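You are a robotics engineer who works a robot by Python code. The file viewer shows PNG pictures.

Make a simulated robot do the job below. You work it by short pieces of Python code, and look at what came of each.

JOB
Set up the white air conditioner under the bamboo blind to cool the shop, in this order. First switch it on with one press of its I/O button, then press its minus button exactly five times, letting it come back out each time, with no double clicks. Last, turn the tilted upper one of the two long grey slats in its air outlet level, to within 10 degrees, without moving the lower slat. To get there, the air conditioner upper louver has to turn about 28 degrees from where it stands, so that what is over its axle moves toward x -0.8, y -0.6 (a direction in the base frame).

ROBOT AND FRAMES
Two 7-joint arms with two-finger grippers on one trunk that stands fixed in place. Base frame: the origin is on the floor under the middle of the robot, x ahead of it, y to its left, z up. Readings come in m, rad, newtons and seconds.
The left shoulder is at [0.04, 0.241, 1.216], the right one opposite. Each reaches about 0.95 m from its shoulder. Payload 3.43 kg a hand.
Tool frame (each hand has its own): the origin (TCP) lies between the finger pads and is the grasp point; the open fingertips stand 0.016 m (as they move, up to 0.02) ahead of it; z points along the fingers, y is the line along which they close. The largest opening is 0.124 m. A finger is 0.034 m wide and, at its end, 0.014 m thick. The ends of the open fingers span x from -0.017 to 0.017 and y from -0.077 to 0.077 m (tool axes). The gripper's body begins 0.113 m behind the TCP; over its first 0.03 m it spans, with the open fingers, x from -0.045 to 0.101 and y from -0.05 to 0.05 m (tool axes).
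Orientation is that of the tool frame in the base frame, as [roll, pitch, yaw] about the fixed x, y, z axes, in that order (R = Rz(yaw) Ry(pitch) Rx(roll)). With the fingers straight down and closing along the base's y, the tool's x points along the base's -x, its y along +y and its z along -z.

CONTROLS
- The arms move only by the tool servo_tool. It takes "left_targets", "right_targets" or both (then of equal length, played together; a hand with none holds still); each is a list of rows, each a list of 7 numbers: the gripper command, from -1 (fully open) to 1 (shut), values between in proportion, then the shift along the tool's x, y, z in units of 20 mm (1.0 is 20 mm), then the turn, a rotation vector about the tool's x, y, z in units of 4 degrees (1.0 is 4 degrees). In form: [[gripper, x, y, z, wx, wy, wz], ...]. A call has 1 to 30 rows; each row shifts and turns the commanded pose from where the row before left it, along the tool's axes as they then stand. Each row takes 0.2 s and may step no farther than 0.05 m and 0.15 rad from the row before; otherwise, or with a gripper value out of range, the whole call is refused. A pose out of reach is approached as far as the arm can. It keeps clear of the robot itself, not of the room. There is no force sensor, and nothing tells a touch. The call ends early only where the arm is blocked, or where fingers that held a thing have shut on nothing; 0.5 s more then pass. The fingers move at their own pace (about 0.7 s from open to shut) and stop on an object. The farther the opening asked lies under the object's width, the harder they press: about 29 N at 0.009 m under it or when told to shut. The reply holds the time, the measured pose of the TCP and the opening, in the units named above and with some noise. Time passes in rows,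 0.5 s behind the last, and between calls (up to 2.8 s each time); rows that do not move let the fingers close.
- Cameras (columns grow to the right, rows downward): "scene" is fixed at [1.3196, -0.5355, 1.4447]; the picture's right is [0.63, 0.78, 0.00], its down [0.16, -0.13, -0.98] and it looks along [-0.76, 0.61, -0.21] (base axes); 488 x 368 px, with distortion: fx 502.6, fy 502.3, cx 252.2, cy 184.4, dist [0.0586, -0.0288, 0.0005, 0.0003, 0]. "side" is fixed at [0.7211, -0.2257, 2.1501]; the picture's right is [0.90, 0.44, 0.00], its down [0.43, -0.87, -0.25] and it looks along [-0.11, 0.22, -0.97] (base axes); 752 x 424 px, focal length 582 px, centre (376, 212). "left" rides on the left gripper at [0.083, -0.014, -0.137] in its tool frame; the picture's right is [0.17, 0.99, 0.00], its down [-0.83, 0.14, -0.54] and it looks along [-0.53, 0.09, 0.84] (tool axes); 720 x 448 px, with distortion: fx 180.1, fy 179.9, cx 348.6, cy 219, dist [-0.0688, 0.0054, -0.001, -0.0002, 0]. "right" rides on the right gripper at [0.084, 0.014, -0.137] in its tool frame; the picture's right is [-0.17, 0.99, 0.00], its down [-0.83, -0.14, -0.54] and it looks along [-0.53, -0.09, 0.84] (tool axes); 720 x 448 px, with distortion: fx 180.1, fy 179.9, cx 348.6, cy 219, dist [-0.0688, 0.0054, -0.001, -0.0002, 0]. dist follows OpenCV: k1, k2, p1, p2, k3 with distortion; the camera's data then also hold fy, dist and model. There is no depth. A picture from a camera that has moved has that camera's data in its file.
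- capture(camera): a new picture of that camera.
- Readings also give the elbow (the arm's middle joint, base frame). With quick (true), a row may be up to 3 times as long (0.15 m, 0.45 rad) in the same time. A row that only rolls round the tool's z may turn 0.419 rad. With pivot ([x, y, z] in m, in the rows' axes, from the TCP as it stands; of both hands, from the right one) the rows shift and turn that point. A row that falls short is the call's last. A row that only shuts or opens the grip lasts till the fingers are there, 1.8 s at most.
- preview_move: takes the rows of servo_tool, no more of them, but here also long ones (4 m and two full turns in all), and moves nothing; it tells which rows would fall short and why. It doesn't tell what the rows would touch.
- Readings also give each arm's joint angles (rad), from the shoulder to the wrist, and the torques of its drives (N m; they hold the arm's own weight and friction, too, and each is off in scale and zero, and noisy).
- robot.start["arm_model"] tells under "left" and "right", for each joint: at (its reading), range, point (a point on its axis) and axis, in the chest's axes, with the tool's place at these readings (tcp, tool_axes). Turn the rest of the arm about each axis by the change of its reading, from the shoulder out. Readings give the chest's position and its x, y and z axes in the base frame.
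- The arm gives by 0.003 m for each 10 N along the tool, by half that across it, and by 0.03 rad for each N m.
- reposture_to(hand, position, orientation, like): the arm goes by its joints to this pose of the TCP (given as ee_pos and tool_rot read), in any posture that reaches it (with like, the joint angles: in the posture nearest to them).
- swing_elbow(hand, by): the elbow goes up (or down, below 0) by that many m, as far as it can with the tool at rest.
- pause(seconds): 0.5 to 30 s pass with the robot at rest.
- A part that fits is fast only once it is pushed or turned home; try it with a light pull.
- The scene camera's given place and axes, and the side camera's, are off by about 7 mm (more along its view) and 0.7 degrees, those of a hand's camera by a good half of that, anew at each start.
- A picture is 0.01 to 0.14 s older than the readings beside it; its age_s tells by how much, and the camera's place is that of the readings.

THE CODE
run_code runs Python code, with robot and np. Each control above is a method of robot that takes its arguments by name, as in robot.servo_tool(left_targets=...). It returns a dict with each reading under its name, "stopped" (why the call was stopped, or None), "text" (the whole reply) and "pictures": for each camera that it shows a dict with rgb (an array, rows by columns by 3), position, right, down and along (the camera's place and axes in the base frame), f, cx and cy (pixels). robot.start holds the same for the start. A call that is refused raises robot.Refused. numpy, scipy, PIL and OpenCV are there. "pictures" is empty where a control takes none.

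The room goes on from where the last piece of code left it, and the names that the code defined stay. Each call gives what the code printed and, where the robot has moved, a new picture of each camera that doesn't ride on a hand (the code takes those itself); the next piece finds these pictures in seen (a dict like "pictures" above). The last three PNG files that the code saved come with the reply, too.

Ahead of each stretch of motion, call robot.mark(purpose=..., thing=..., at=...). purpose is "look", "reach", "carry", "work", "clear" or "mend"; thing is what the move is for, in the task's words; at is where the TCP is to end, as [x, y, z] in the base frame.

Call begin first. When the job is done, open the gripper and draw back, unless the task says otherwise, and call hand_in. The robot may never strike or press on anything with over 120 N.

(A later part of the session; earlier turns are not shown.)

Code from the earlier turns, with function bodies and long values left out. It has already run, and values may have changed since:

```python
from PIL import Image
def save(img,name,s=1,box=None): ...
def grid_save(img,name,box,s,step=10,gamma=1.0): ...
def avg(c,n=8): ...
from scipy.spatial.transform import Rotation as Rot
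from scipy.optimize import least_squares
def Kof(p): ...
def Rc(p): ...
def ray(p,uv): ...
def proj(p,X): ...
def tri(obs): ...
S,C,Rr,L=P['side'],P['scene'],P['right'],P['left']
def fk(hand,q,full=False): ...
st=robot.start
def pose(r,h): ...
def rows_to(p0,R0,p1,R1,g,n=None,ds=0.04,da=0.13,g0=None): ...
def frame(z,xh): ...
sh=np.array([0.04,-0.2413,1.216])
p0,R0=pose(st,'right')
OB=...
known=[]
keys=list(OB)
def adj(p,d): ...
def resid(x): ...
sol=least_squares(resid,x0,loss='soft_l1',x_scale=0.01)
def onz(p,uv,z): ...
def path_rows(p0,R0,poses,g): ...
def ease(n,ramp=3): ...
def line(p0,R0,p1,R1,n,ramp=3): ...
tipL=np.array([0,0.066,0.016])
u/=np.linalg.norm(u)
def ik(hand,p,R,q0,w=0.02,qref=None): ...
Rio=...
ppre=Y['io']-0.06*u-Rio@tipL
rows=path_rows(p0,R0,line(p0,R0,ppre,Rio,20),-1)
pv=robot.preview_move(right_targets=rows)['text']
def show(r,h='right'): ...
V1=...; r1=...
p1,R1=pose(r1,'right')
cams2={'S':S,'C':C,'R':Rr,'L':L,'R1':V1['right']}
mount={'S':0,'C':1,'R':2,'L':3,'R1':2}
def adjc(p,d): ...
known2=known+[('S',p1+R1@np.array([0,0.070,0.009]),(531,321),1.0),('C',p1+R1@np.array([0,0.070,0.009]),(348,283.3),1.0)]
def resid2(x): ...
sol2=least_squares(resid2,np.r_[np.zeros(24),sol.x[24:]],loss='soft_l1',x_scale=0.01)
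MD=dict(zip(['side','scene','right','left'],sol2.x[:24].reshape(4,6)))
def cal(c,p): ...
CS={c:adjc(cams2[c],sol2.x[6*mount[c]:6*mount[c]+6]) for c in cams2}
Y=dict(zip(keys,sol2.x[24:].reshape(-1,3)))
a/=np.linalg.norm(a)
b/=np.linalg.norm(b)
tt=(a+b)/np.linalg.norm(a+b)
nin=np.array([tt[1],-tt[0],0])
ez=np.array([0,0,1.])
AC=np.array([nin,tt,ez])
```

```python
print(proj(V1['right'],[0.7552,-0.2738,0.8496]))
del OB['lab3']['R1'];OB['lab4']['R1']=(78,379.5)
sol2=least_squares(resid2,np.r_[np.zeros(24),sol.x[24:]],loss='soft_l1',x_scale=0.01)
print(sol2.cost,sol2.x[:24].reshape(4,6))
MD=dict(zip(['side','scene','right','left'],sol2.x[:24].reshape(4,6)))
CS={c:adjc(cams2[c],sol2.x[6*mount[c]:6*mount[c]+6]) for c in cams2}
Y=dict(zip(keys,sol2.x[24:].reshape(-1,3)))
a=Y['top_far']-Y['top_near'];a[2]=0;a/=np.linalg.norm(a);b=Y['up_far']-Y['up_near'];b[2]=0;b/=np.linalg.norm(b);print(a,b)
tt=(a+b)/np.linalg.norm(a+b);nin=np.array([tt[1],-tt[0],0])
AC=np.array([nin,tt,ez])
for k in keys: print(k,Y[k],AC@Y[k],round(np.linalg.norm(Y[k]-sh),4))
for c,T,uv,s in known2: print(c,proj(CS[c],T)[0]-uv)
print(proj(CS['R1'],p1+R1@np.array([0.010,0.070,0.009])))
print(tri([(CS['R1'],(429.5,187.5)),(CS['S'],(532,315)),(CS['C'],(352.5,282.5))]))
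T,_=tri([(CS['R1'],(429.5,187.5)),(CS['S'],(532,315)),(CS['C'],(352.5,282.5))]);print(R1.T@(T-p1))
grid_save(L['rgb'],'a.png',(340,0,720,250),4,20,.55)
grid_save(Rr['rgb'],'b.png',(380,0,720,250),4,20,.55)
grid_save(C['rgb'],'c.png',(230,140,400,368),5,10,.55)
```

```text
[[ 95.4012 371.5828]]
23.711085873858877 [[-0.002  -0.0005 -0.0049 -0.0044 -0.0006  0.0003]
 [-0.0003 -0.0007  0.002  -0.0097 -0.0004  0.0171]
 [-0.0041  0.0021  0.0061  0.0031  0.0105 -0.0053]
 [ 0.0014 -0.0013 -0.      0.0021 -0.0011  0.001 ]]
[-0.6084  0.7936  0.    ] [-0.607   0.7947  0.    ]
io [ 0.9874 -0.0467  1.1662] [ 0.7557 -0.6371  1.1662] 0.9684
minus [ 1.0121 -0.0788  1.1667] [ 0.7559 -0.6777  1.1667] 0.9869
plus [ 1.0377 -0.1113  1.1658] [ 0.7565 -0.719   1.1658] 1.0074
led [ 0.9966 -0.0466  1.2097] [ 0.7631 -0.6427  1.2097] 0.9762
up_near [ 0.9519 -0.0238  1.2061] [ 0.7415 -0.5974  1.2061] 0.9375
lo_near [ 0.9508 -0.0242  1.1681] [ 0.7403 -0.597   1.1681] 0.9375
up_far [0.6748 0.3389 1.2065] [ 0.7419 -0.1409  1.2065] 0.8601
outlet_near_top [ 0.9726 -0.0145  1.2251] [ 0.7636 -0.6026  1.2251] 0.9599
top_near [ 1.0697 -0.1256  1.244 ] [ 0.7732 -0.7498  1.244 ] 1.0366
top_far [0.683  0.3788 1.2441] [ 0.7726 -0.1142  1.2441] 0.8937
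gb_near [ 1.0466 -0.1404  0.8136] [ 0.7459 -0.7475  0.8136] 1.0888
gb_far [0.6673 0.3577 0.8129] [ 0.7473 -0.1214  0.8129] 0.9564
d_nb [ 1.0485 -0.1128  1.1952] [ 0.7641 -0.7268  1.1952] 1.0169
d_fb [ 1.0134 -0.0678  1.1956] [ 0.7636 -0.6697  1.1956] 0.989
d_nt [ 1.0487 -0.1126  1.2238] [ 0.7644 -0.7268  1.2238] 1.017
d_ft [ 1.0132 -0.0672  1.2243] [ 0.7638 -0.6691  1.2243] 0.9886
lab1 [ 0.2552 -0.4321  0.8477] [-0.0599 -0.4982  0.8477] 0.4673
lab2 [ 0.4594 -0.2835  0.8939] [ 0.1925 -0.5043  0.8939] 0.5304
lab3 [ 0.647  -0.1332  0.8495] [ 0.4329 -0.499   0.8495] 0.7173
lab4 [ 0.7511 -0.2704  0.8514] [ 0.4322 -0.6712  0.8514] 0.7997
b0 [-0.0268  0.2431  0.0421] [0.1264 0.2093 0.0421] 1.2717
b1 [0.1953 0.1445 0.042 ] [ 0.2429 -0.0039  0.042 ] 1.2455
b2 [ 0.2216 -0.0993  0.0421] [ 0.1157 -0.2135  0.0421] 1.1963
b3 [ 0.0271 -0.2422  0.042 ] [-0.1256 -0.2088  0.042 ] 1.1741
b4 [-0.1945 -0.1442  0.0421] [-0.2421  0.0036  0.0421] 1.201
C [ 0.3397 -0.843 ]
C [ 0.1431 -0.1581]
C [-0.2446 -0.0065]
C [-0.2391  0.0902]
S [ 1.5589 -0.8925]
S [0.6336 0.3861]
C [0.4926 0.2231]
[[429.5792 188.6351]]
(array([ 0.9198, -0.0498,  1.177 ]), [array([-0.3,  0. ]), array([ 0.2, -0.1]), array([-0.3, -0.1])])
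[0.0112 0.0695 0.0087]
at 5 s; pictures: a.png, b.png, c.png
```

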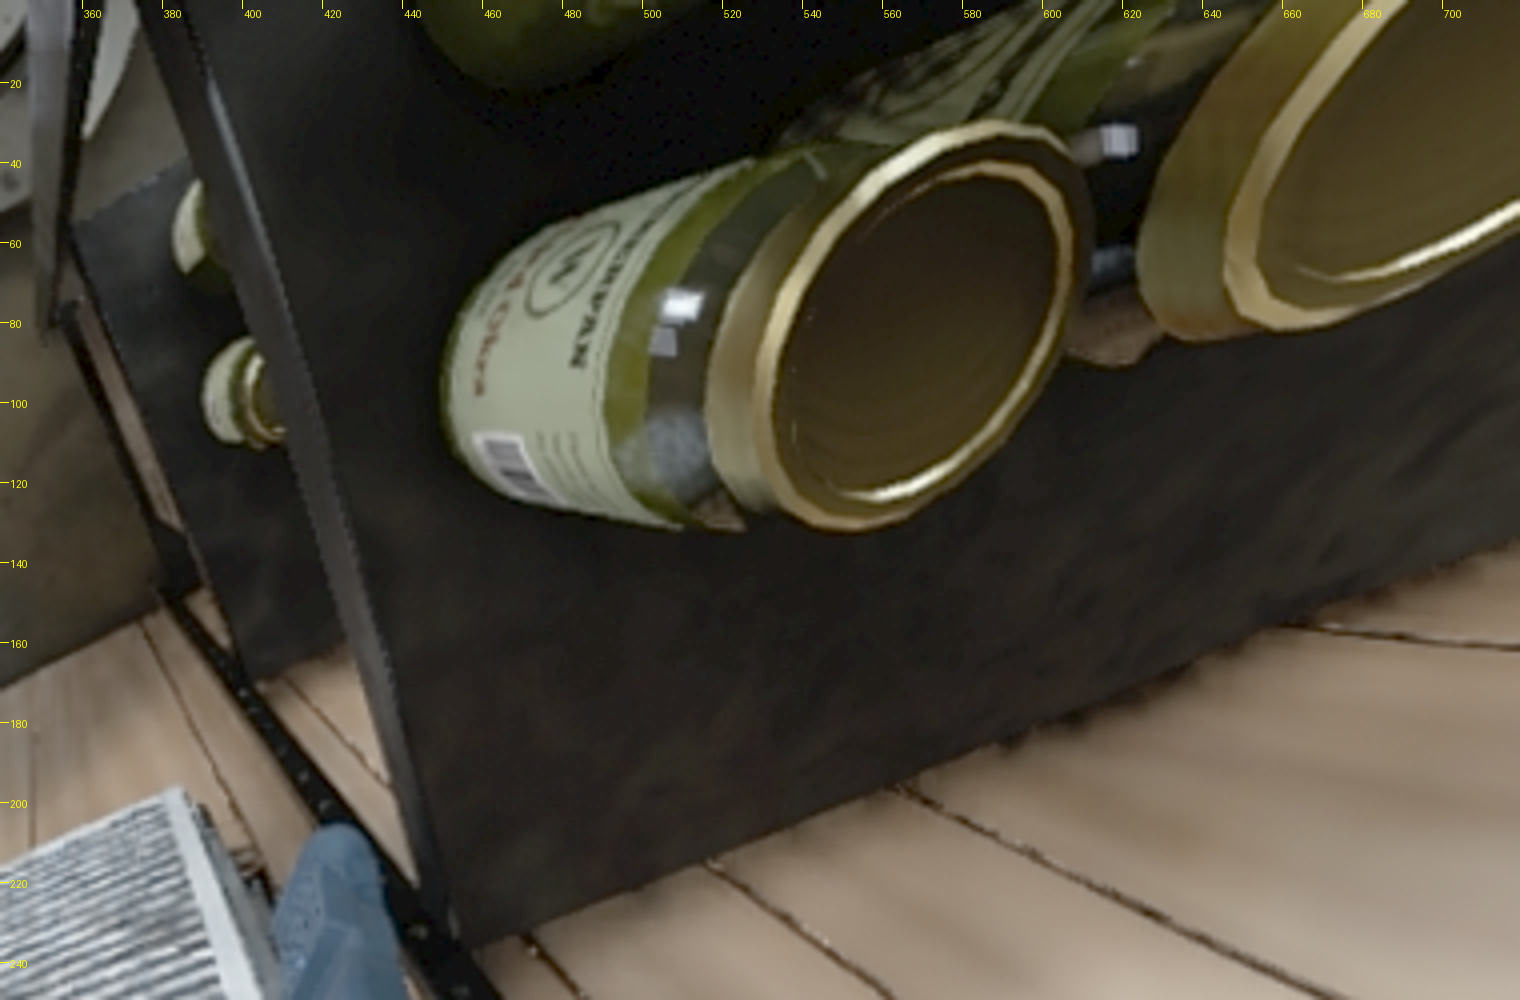

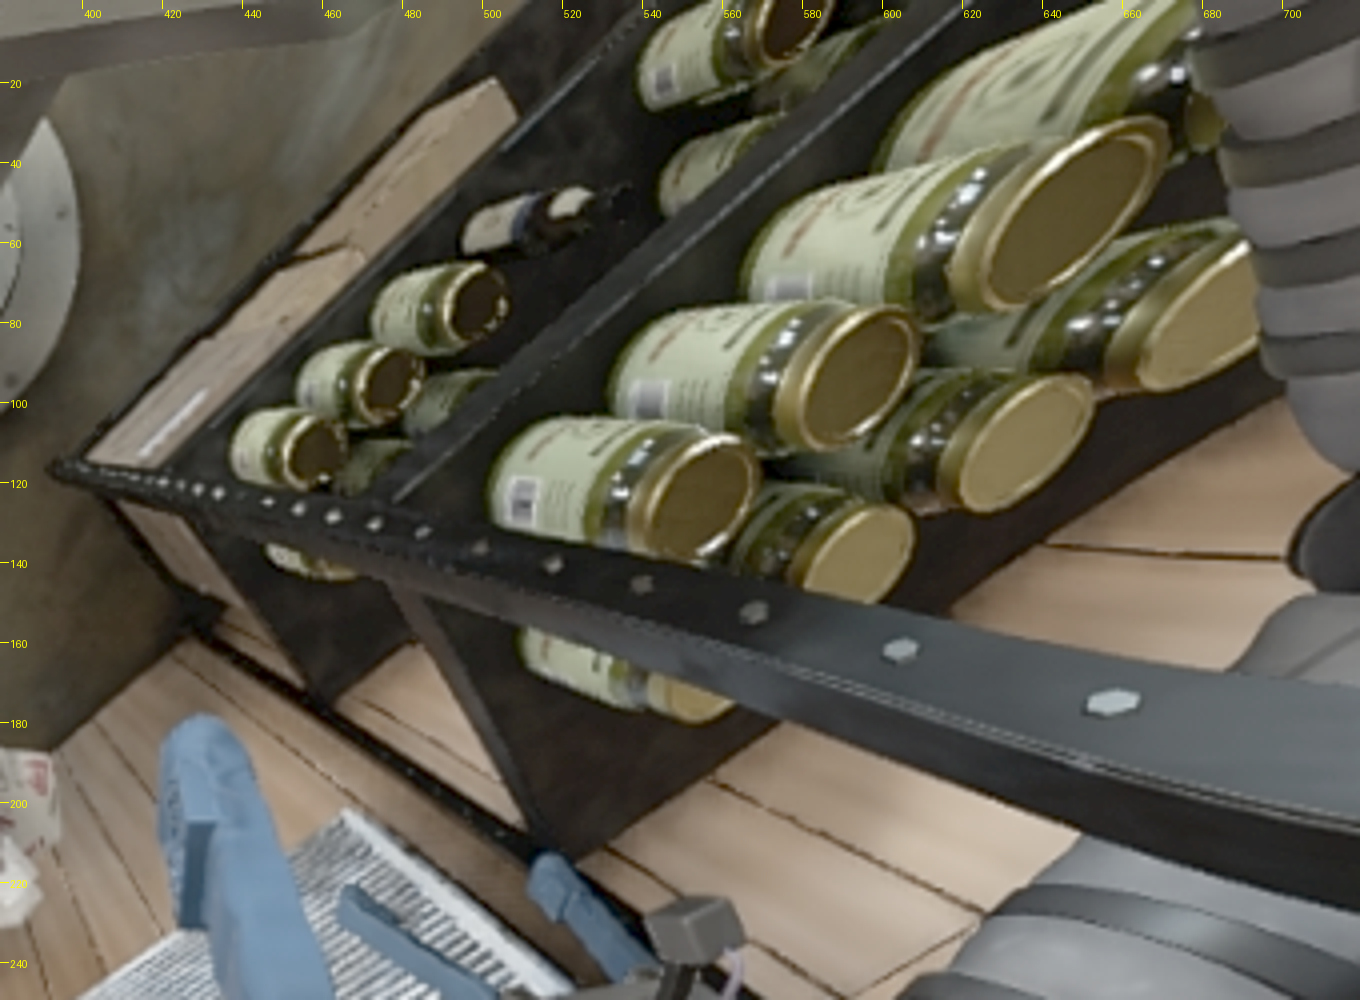

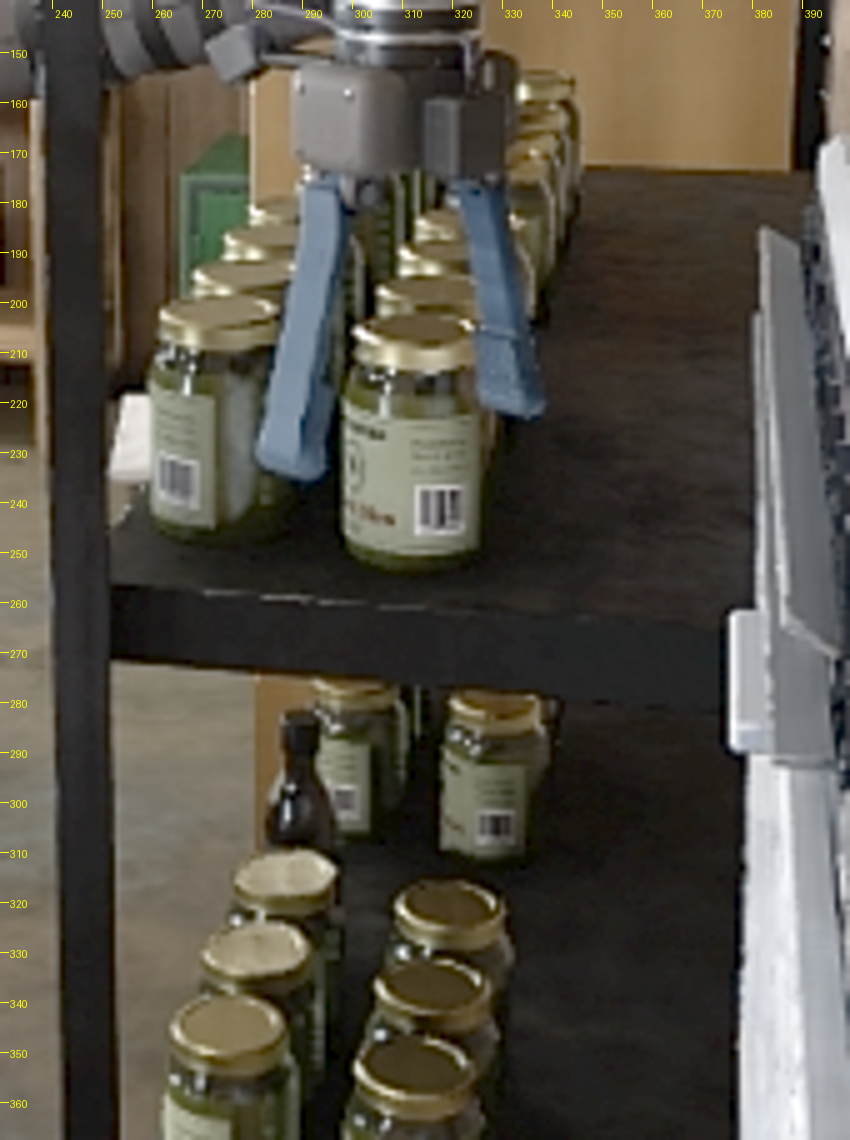

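```python
tipc=np.array([0.010,0.070,0.009]);rt=0.007
def tip_pose(c,roll=80):
    u=(c-sh)/np.linalg.norm(c-sh)
    w=tipc+np.array([0,0,0.245]);w=w/np.linalg.norm(w)
    ax=np.cross(w,[0,0,1]);al=Rot.from_rotvec(ax/np.linalg.norm(ax)*np.arccos(w[2])).as_matrix()
    R=frame(u,[0,0,-1])@Rot.from_rotvec([0,0,np.radians(roll)]).as_matrix()@al
    return c-R@tipc,R
cmd=(ppre.copy(),Rio.copy())
cio=Y['io']+0.007*tt-rt*nin   # fingertip centre at first touch
Pp,Rp=tip_pose(cio+0.005*nin)
A=(Pp-0.011*nin,Rp)
rows=path_rows(*cmd,line(*cmd,*A,6,2),-1)
print(robot.preview_move(right_targets=rows)['text'])
for d in [0.011,0.013,0.016,0.02,0.03]:
    print(d,np.linalg.norm(A[0]+d*nin-0.245*Rp[:,2]-sh),robot.preview_move(right_targets=rows+path_rows(*A,line(*A,A[0]+d*nin,Rp,3,0),-1))['text'])
```

```text
every row is in reach
0.011 0.6999262095844055 every row is in reach
0.013 0.7017295900296032 every row is in reach
0.016 0.704436651170989 right hand would fall short: row 9 (row 9: the arm is stretched; short by 0.004 m and 0.0 rad; no clear posture reaches the last pose from here)
0.02 0.7080497389540096 right hand would fall short: row 9 (row 9: the arm is stretched; short by 0.007 m and 0.0 rad; no clear posture reaches the last pose from here)
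0.03 0.717100429599962 right hand would fall short: row 8, 9 (row 8: the arm is stretched; short by 0.007 m and 0.0 rad; no clear posture reaches the last pose from here)
at 5 s; pictures: scene, side
```

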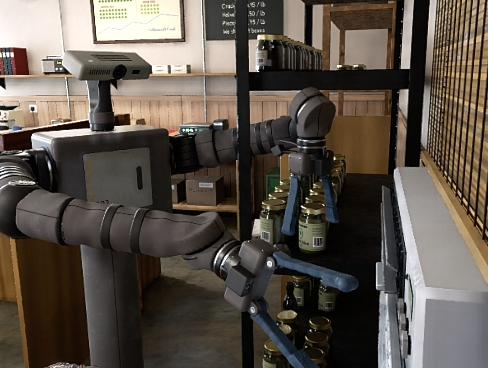

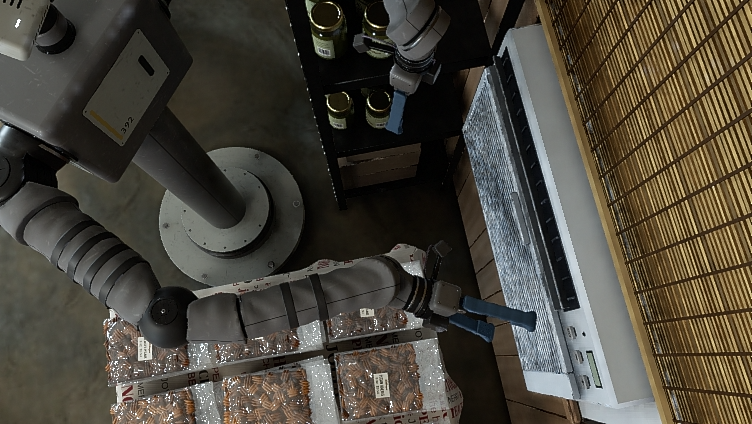

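```python
print(ppre,p1,Rot.from_matrix(Rio@R1.T).as_rotvec())
robot.mark(purpose='reach',thing='I/O button',at=A[0].tolist())
r=robot.servo_tool(right_targets=rows);show(r);cmd=A
def views(r,tag=''):
    V={c:avg(c,6) for c in ['right','side','scene']}
    grid_save(V['right']['rgb'],'r.png',(360,120,520,260),7,10,.9)
    grid_save(V['side']['rgb'],'s.png',(500,285,620,400),8,10,.9)
    grid_save(V['scene']['rgb'],'c.png',(340,250,430,368),8,10,.7)
    return V
V2=views(r);r2=r
p2,R2=pose(r,'right');print(A[0],p2,Rot.from_matrix(Rp@R2.T).as_rotvec())
T=p2+R2@tipc;print(AC@T,AC@Y['io'],proj(CS['S'],T),proj(CS['C'],T))
for k in ['io','minus','plus','led','up_near','lo_near']: print(k,proj(cal('right',V2['right']),Y[k]))
```

```text
[ 0.8981 -0.0764  1.1146] [ 0.8966 -0.0774  1.116 ] [-0.0006  0.0013 -0.0032]
None 6.5 {'ee_pos': [0.9469, -0.0739, 1.1058], 'tool_rot': [1.883, 0.183, 1.754], 'opening': 0.1241, 'joint angles': [1.557, 0.052, -1.721, 0.541, -2.559, 0.48, -0.824], 'joint torques': [29.09, -0.33, 6.09, -1.02, -0.39, -0.56, 0.04], 'elbow': [0.406, -0.2296, 1.2063]}
[ 0.9468 -0.0754  1.1053] [ 0.9469 -0.0739  1.1058] [ 0.0013  0.0026 -0.0045]
[ 0.7436 -0.6286  1.1668] [ 0.7557 -0.6371  1.1662] [[560.4695 328.2615]] [[387.1412 303.0314]]
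io [[426.855  182.6583]]
minus [[417.9772 206.0626]]
plus [[410.4942 222.3681]]
led [[473.5448 187.6603]]
up_near [[500.6775 170.1377]]
lo_near [[442.5433 162.7939]]
at 7 s; pictures: scene, side, r.png, s.png, c.png
```

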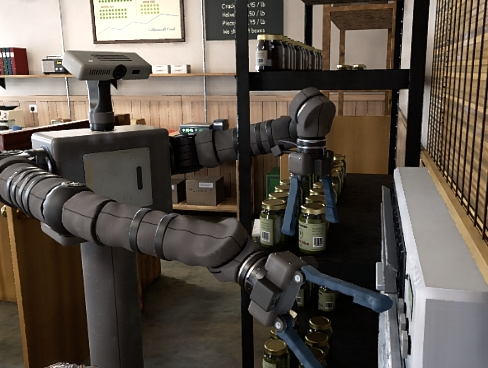

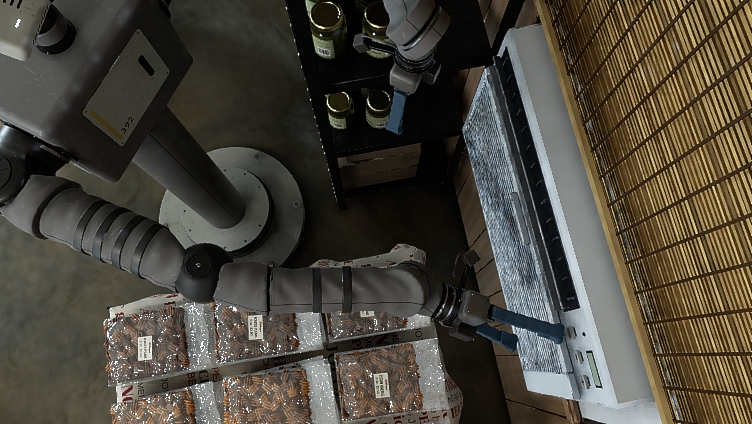

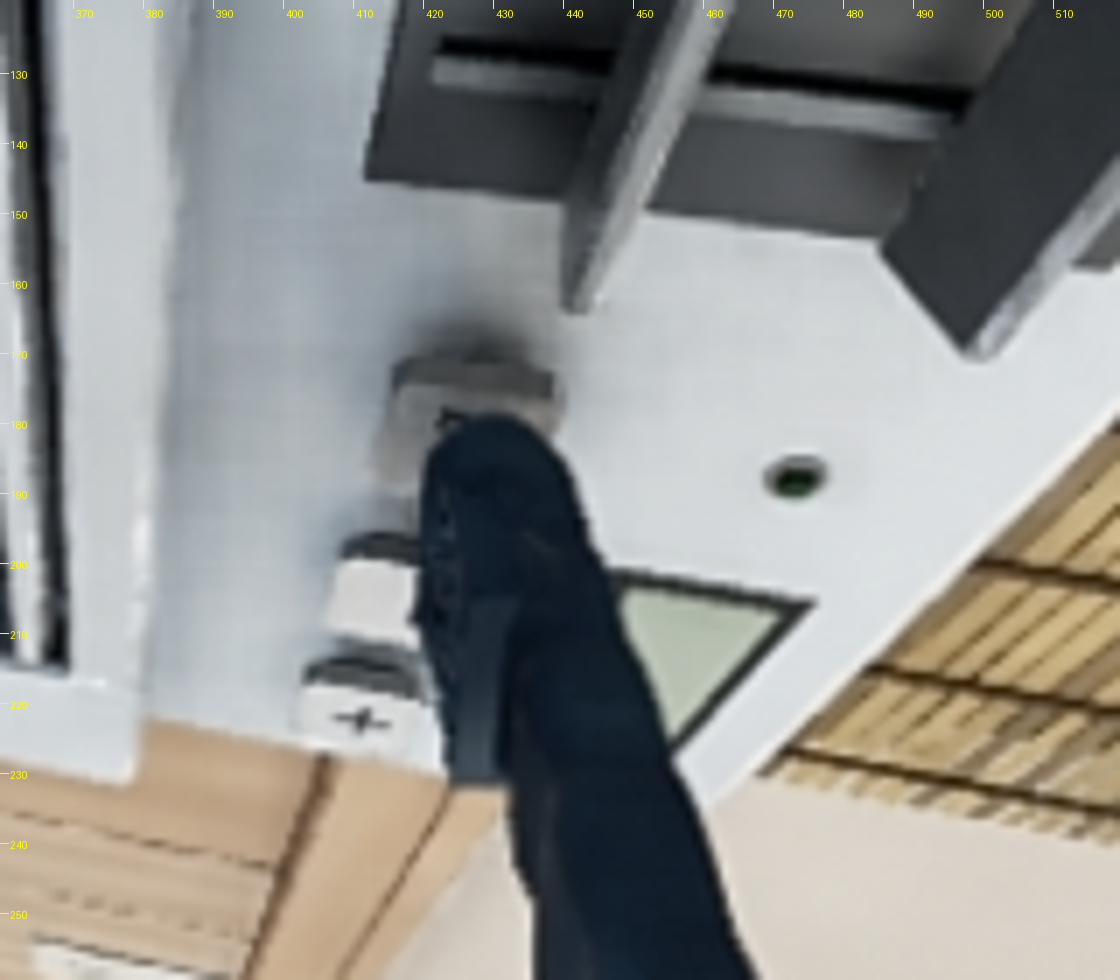

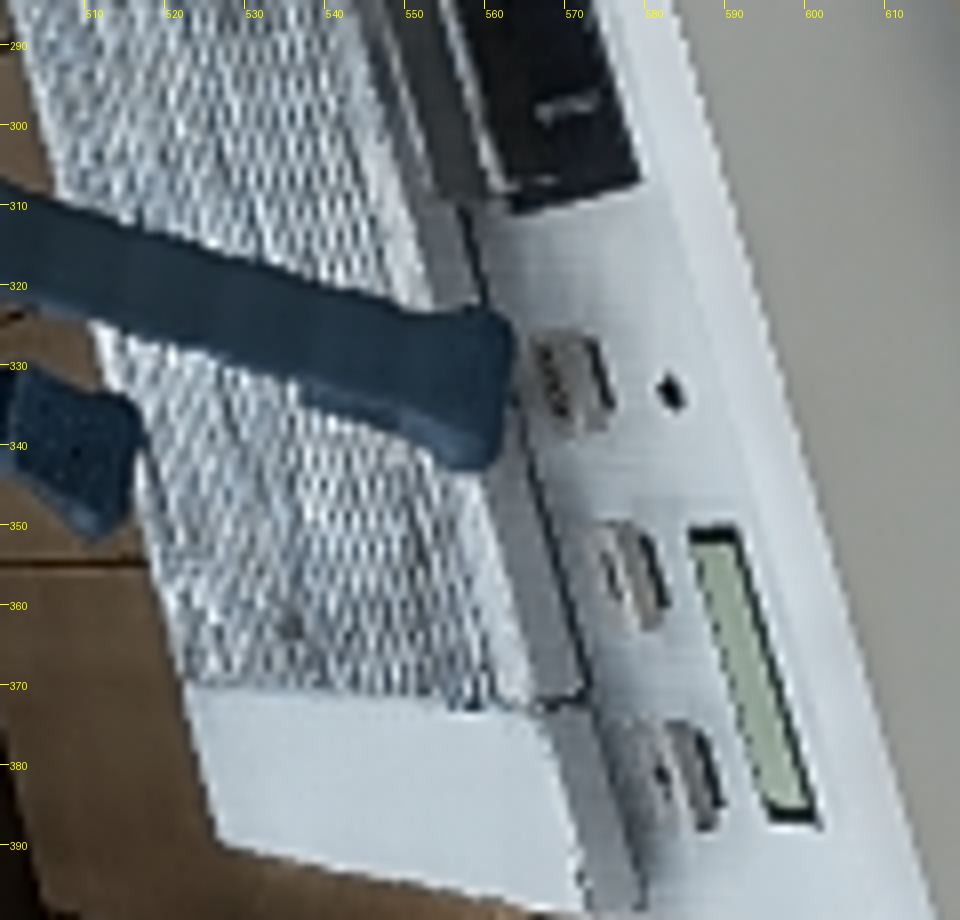

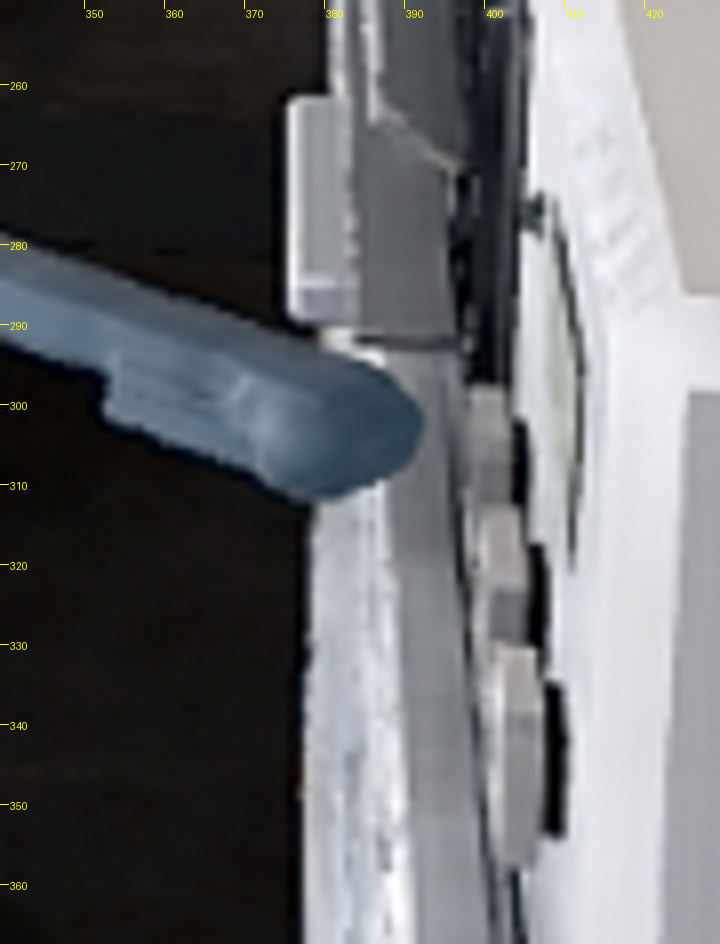

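```python
def go(p,R,n,g,ramp=2,hand='right'):
    global cmd
    r=robot.servo_tool(right_targets=path_rows(*cmd,line(*cmd,p,R,n,ramp),g));cmd=(p.copy(),R.copy());show(r);return r
def lamp(V): return V['side']['rgb'][332:335,582:585].mean((0,1)),V['side']['rgb'][358:382,590:597].mean((0,1))
B=A[0]+0.011*nin-0.001*tt
robot.mark(purpose='work',thing='I/O button',at=B.tolist())
r=go(B,Rp,3,-1,0)
V3={c:avg(c,2) for c in ['right','side','scene']};r3=r
print(lamp(V2),lamp(V3))
if np.abs(lamp(V3)[0]-lamp(V2)[0]).max()<20:
    r=go(B+0.002*nin+0.001*tt,Rp,1,-1,0)
    V3={c:avg(c,2) for c in ['right','side','scene']};r3=r;print(lamp(V3))
r=go(A[0]-0.004*nin,Rp,3,-1,0)
V4={c:avg(c,6) for c in ['right','side','scene']};r4=r
def strip(Vs,c,box,s,name):
    ims=[]
    for V in Vs:
        grid_save(V[c]['rgb'],'/tmp/t.bmp',box,s,10,.8);ims.append(np.array(Image.open('/tmp/t.bmp')))
    Image.fromarray(np.hstack(ims)).save(name)
strip([V3,V4],'right',(390,150,500,250),7,'r.png');strip([V3,V4],'side',(540,305,620,400),8,'s.png');strip([V3,V4],'scene',(360,260,430,368),8,'c.png')
```

```text
None 7.7 {'ee_pos': [0.959, -0.0692, 1.1056], 'tool_rot': [1.868, 0.182, 1.758], 'opening': 0.1237, 'joint angles': [1.52, -0.112, -1.653, 0.192, -2.213, 0.33, -1.189], 'joint torques': [31.76, -0.92, 3.16, -0.2, -0.22, -1.1, 0.14], 'elbow': [0.3996, -0.1713, 1.1953]}
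(array([63.5556, 71.5556, 76.3333]), array([136.5595, 151.8988, 146.631 ])) (array([234.8889, 239.7778, 239.8889]), array([119.8571, 134.125 , 130.5476]))
None 8.9 {'ee_pos': [0.9428, -0.0774, 1.1063], 'tool_rot': [1.883, 0.183, 1.753], 'opening': 0.1241, 'joint angles': [1.587, 0.08, -1.812, 0.604, -2.571, 0.485, -0.719], 'joint torques': [29.93, 0.52, 6.13, -1.67, -0.53, -0.36, 0.1], 'elbow': [0.4068, -0.2414, 1.2106]}
at 9 s; pictures: scene, side, r.png, s.png, c.png
```

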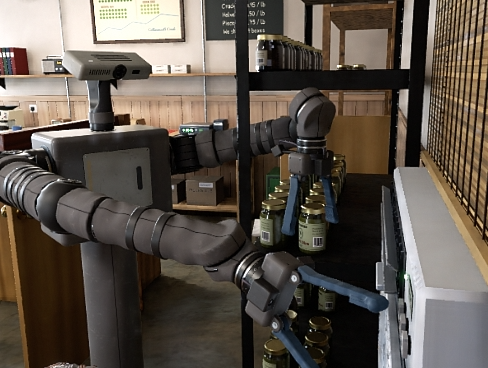

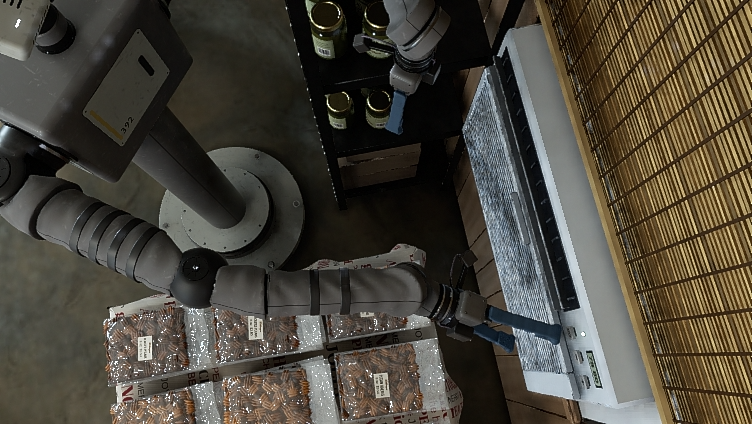

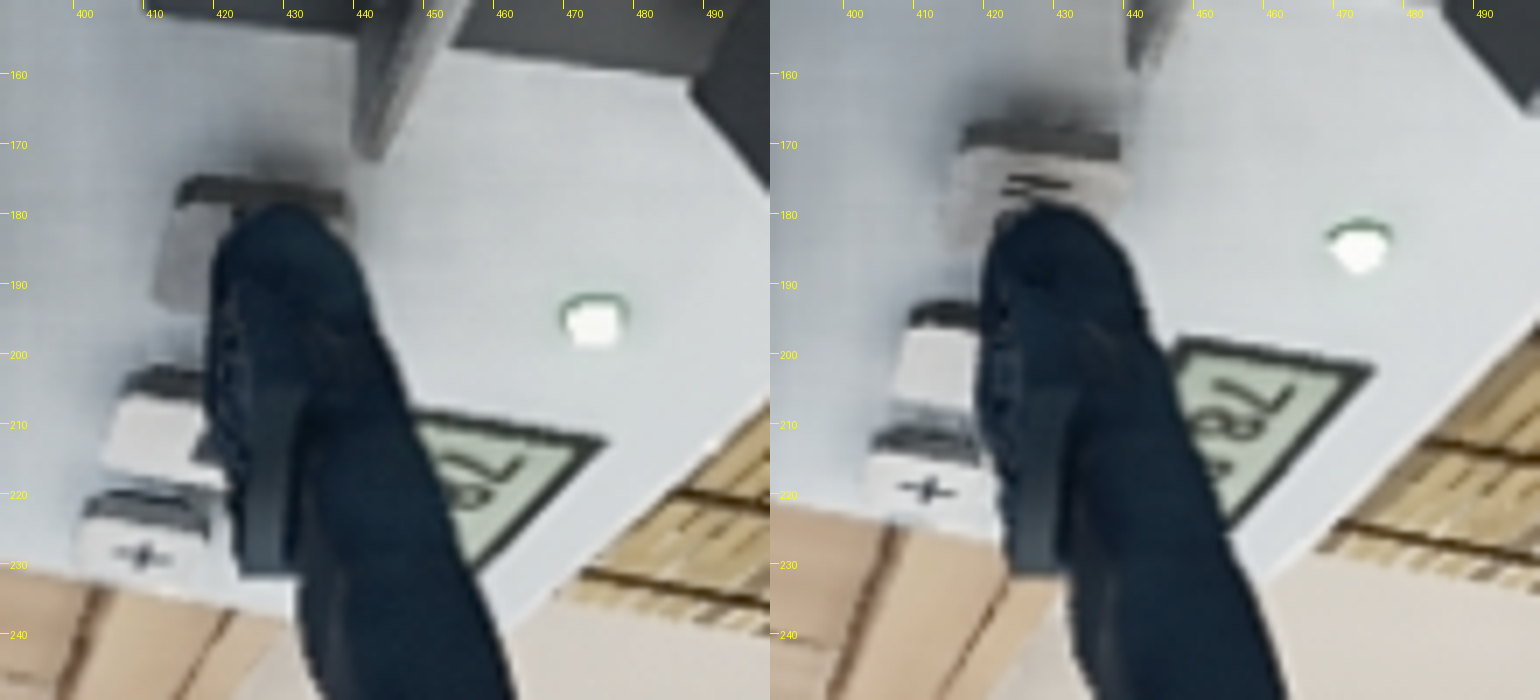

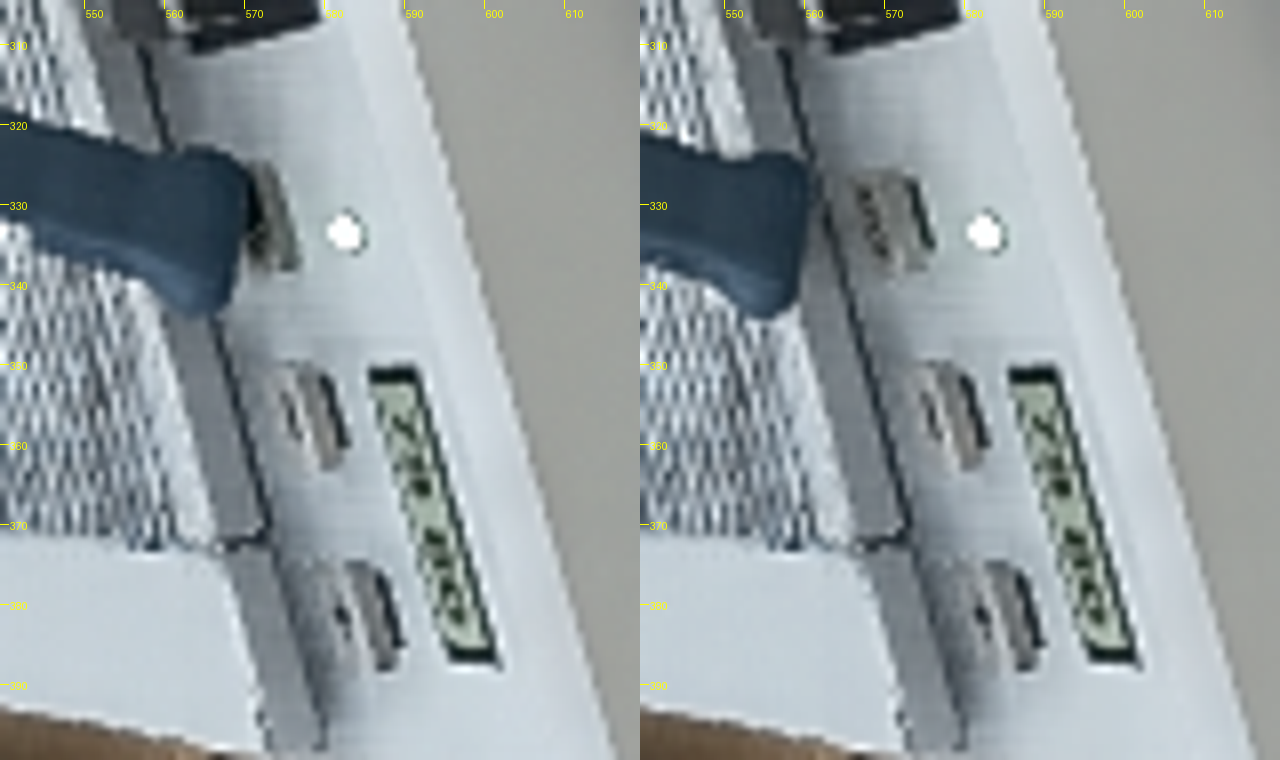

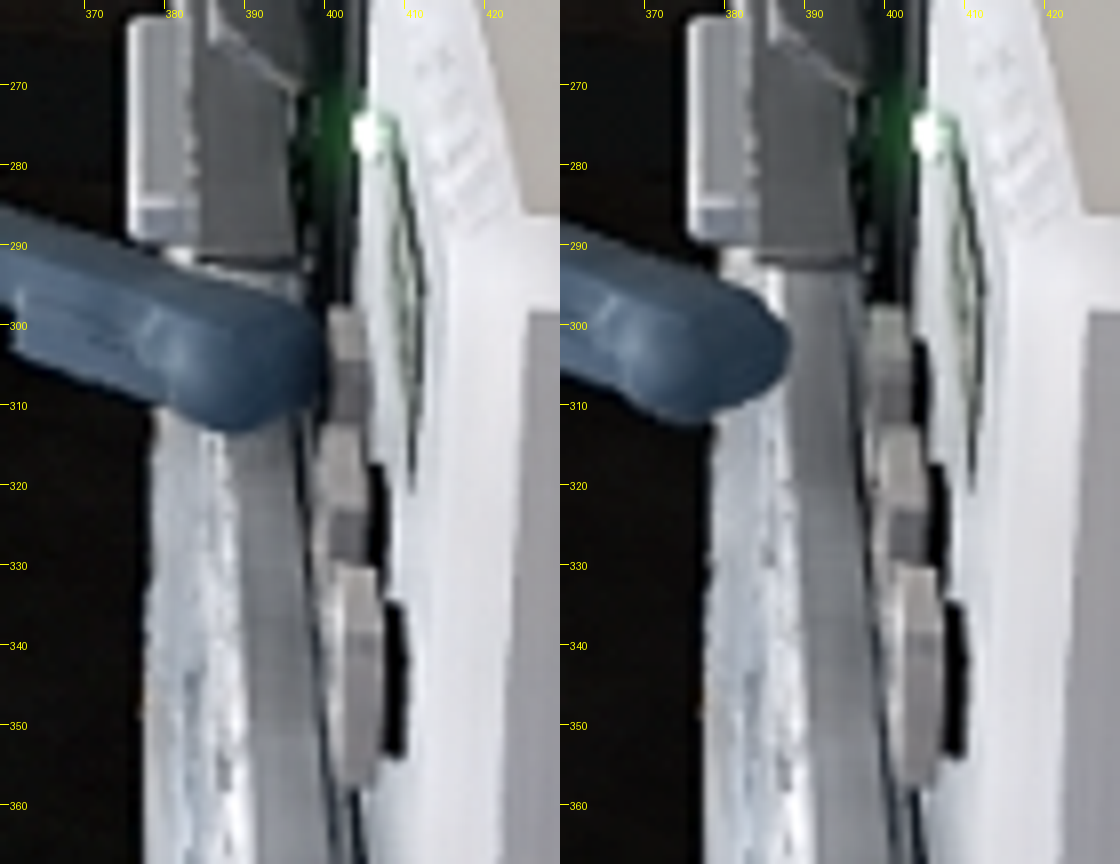

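```python
p3,R3=pose(r3,'right');T=p3+R3@tipc
print('pressed tip',AC@T,'radial',np.linalg.norm(T-sh)+rt,'minus near edge pressed',np.linalg.norm(Y['minus']+0.011*tt+0.002*nin-sh))
lid,e=tri([(CS['L'],(568,80)),(CS['C'],(312.7,205)),(CS['S'],(378,13))]);print('lid',lid,AC@lid,e)
lid2,e=tri([(CS['R'],(554,122.5)),(CS['C'],(273.5,201.3)),(CS['S'],(327,15))]);print('lid2',lid2,AC@lid2,e)
def onplane(p,uv,ax,v):
    o,d=ray(p,uv);return o+d*(v-o@ax)/(d@ax)
for nm,o in dict(shelf_rear_corner=[(CS['L'],(456,237)),(CS['R'],(520,217)),(CS['S'],(493,57))],).items():
    x,e=tri(o);print(nm,AC@x,e)
grid_save(S['rgb'],'a.png',(270,0,540,220),5,20,.5)
grid_save(C['rgb'],'b.png',(220,0,450,290),4,20,.5)
print(AC@sh,AC@np.array(st['left_ee_pos']),AC@np.array(st['left_elbow']))
```

```text
pressed tip [ 0.7552 -0.6317  1.167 ] radial 0.9725190991436785 minus near edge pressed 0.9835325741783493
lid [0.4225 0.3858 1.106 ] [0.57   0.0496 1.106 ] [array([ 1.4, -1.2]), array([-0.8,  0.2]), array([ 1.3, -0.2])]
lid2 [0.323  0.3378 1.1019] [0.4619 0.072  1.1019] [array([0.7, 2.2]), array([-0.5,  1.6]), array([-1.8, -1.6])]
shelf_rear_corner [ 0.816  -0.0236  0.9749] [array([-2.5,  0.3]), array([ 0.9, -0.5]), array([ 0.1, -0.8])]
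[-0.1149 -0.2159  1.216 ] [ 0.592  -0.149   1.1221] [0.5372 0.1742 1.2911]
at 9 s; pictures: a.png, b.png
```

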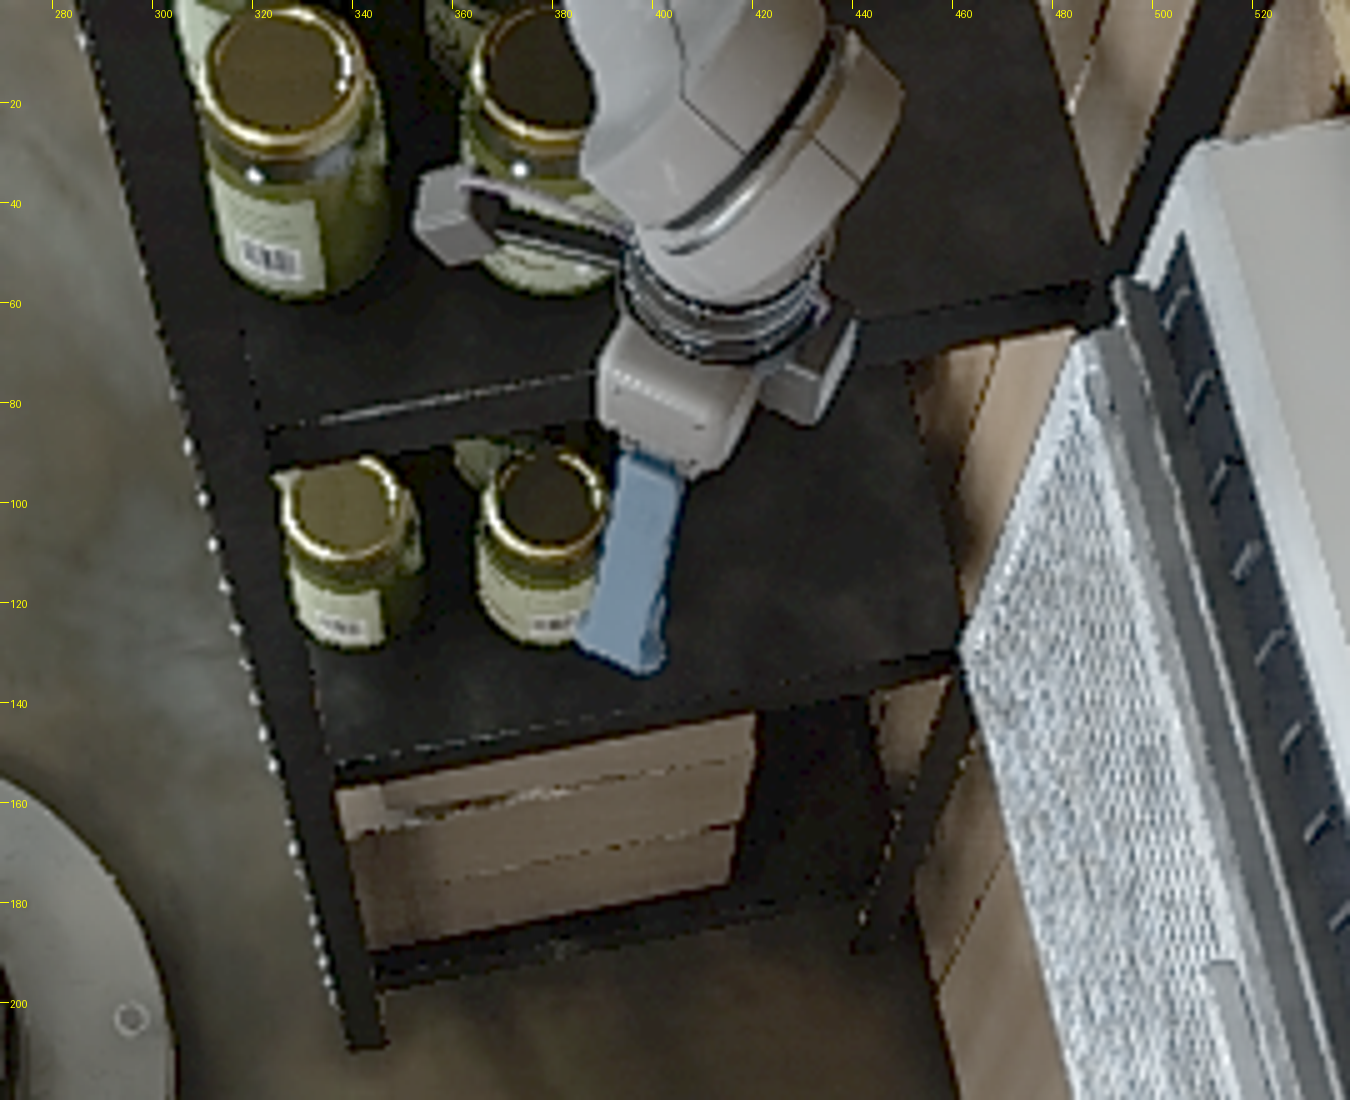

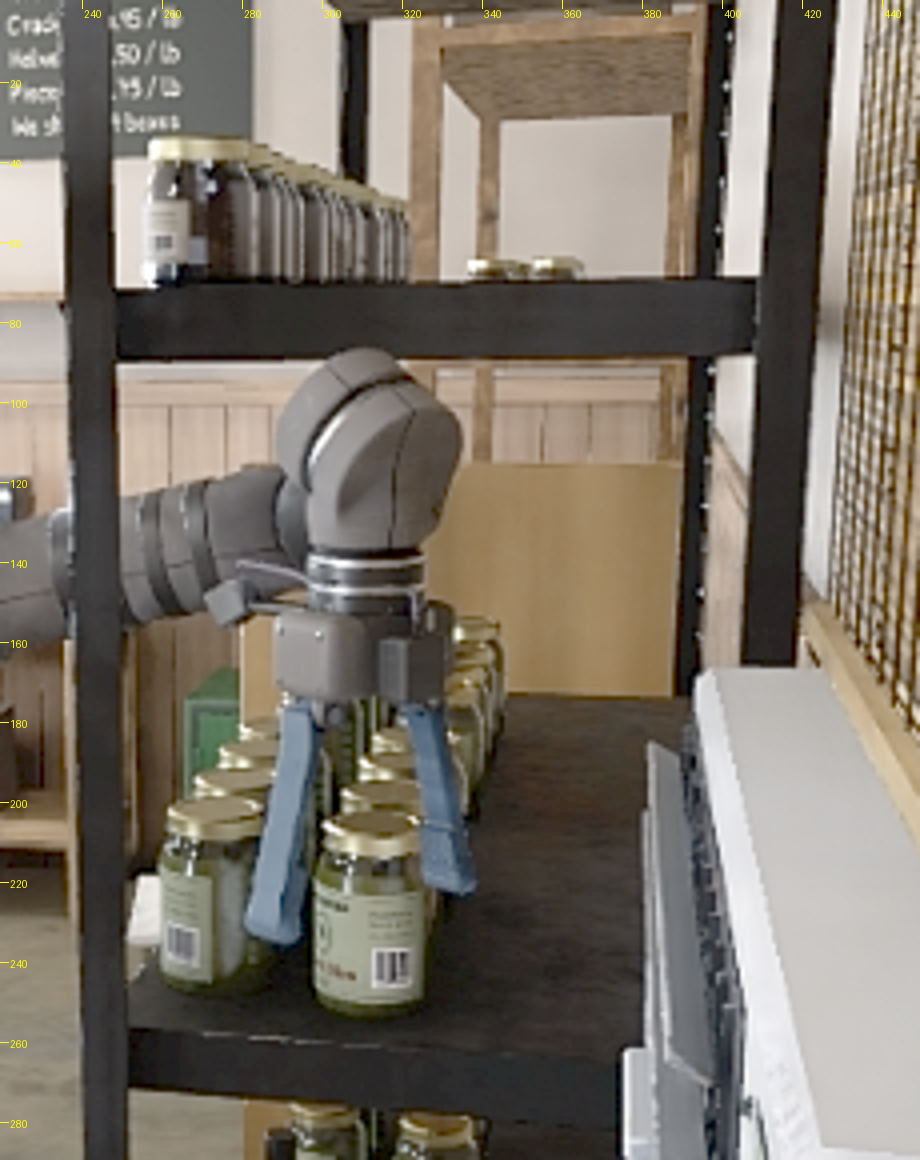

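```python
def W(n,t,z): return np.array([n,t,z])@AC
for nm,c,uv in [('shelf top edge','C',(280,258.7)),('shelf top edge','S',(350,80.5)),('upper shelf bottom','C',(350,88.5)),('upper top','C',(350,69)),('post R','C',(249.5,200)),('post L','C',(238.5,200)),('rear post L','C',(406,140))]:
    print(nm,AC@onplane(CS[c],uv,tt,-0.045))
def circ(c,r,n=120): 
    a=np.linspace(0,2*np.pi,n);return c+r*np.c_[np.cos(a),np.sin(a),0*a]
def overlay(p,curves,name,box,s,gamma=.6):
    from PIL import ImageDraw
    grid_save(p['rgb'],name,box,s,20,gamma);im=Image.open(name);d=ImageDraw.Draw(im)
    for cu in curves:
        uv=(proj(p,cu)-box[:2]+.5)*s;d.line([tuple(v) for v in uv],fill=(255,0,0))
    im.save(name)
def Lp(x,y): return (340+x/4-.5,y/4-.5)
def Cp(x,y): return (230+x/5-.5,140+y/5-.5)
def Sp(x,y): return (270+x/5-.5,y/5-.5)
side_pts=[('L',Lp(560,222)),('L',Lp(700,171)),('L',Lp(560,509)),('L',Lp(660,527)),('C',Cp(341,420)),('C',Cp(342,530)),('C',Cp(482,430)),('C',Cp(481,530)),('S',Sp(460,140))]
bot_pts=[('L',Lp(440,390)),('L',Lp(455,325)),('C',Cp(412,573)),('S',Sp(550,296))]
top_pts=[('L',Lp(1092,250)),('L',Lp(990,121)),('L',Lp(1000,440)),('L',Lp(756,390)),('L',Lp(830,215)),('C',Cp(413,313)),('S',Sp(470,70))]
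def fj(x):
    c=np.array([x[0],x[1],0]);r=[]
    for cn,uv in side_pts:
        o,d=ray(CS[cn],uv);nn=np.cross(d,ez);r.append(abs((c-o)@nn)/np.linalg.norm(nn)-x[2])
    for pts,z,rr in [(bot_pts,x[3],x[2]-0.002),(top_pts,x[4],x[5])]:
        for cn,uv in pts:
            o,d=ray(CS[cn],uv);r.append(np.linalg.norm(np.cross(circ(c+z*ez,rr,2000)-o,d),axis=1).min()*np.sign(np.linalg.norm((onz(CS[cn],uv,z)-c)[:2])-rr))
    return np.array(r)*1000
sj=least_squares(fj,[0.4225,0.3858,0.037,0.98,1.106,0.032],diff_step=1e-4);print(sj.x,sj.fun.round(1))
J=np.array([sj.x[0],sj.x[1],0]);jr=sj.x[2];zb=sj.x[3]-0.002;zt=sj.x[4];print(AC@J)
cur=[circ(J+zb*ez,jr),circ(J+(zb+0.09)*ez,jr),circ(J+zt*ez,sj.x[5])]
overlay(CS['L'],cur,'a.png',(420,0,660,160),5);overlay(CS['C'],cur,'b.png',(250,180,350,270),8)
print('next behind',AC@onz(CS['R'],(595,138),zt),AC@onz(CS['C'],(317,197.5),zt),'beside',AC@onz(CS['S'],(325.8,13),zt),AC@onz(CS['R'],(554.5,123.5),zt))
```

```text
shelf top edge [ 0.502  -0.045   0.9883]
shelf top edge [ 0.4883 -0.045   1.0233]
upper shelf bottom [ 0.6646 -0.045   1.4081]
upper top [ 0.6634 -0.045   1.4509]
post R [ 0.4256 -0.045   1.1376]
post L [ 0.3972 -0.045   1.1363]
rear post L [ 0.7909 -0.045   1.2926]
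[0.4259 0.3848 0.0376 0.9873 1.1084 0.0323] [-0.9 -0.5  2.9  2.6  0.9  0.3 -2.4 -2.2  2.5 -1.7 -2.2  1.9 -0.3  0.2 -1.5  0.8 -0.6 -1.  -1.4  2.4]
[0.572  0.0467 0.    ]
next behind [0.5612 0.1408 1.1084] [0.5748 0.126  1.1084] beside [0.4631 0.0685 1.1084] [0.4533 0.0673 1.1084]
at 9 s; pictures: a.png, b.png
```

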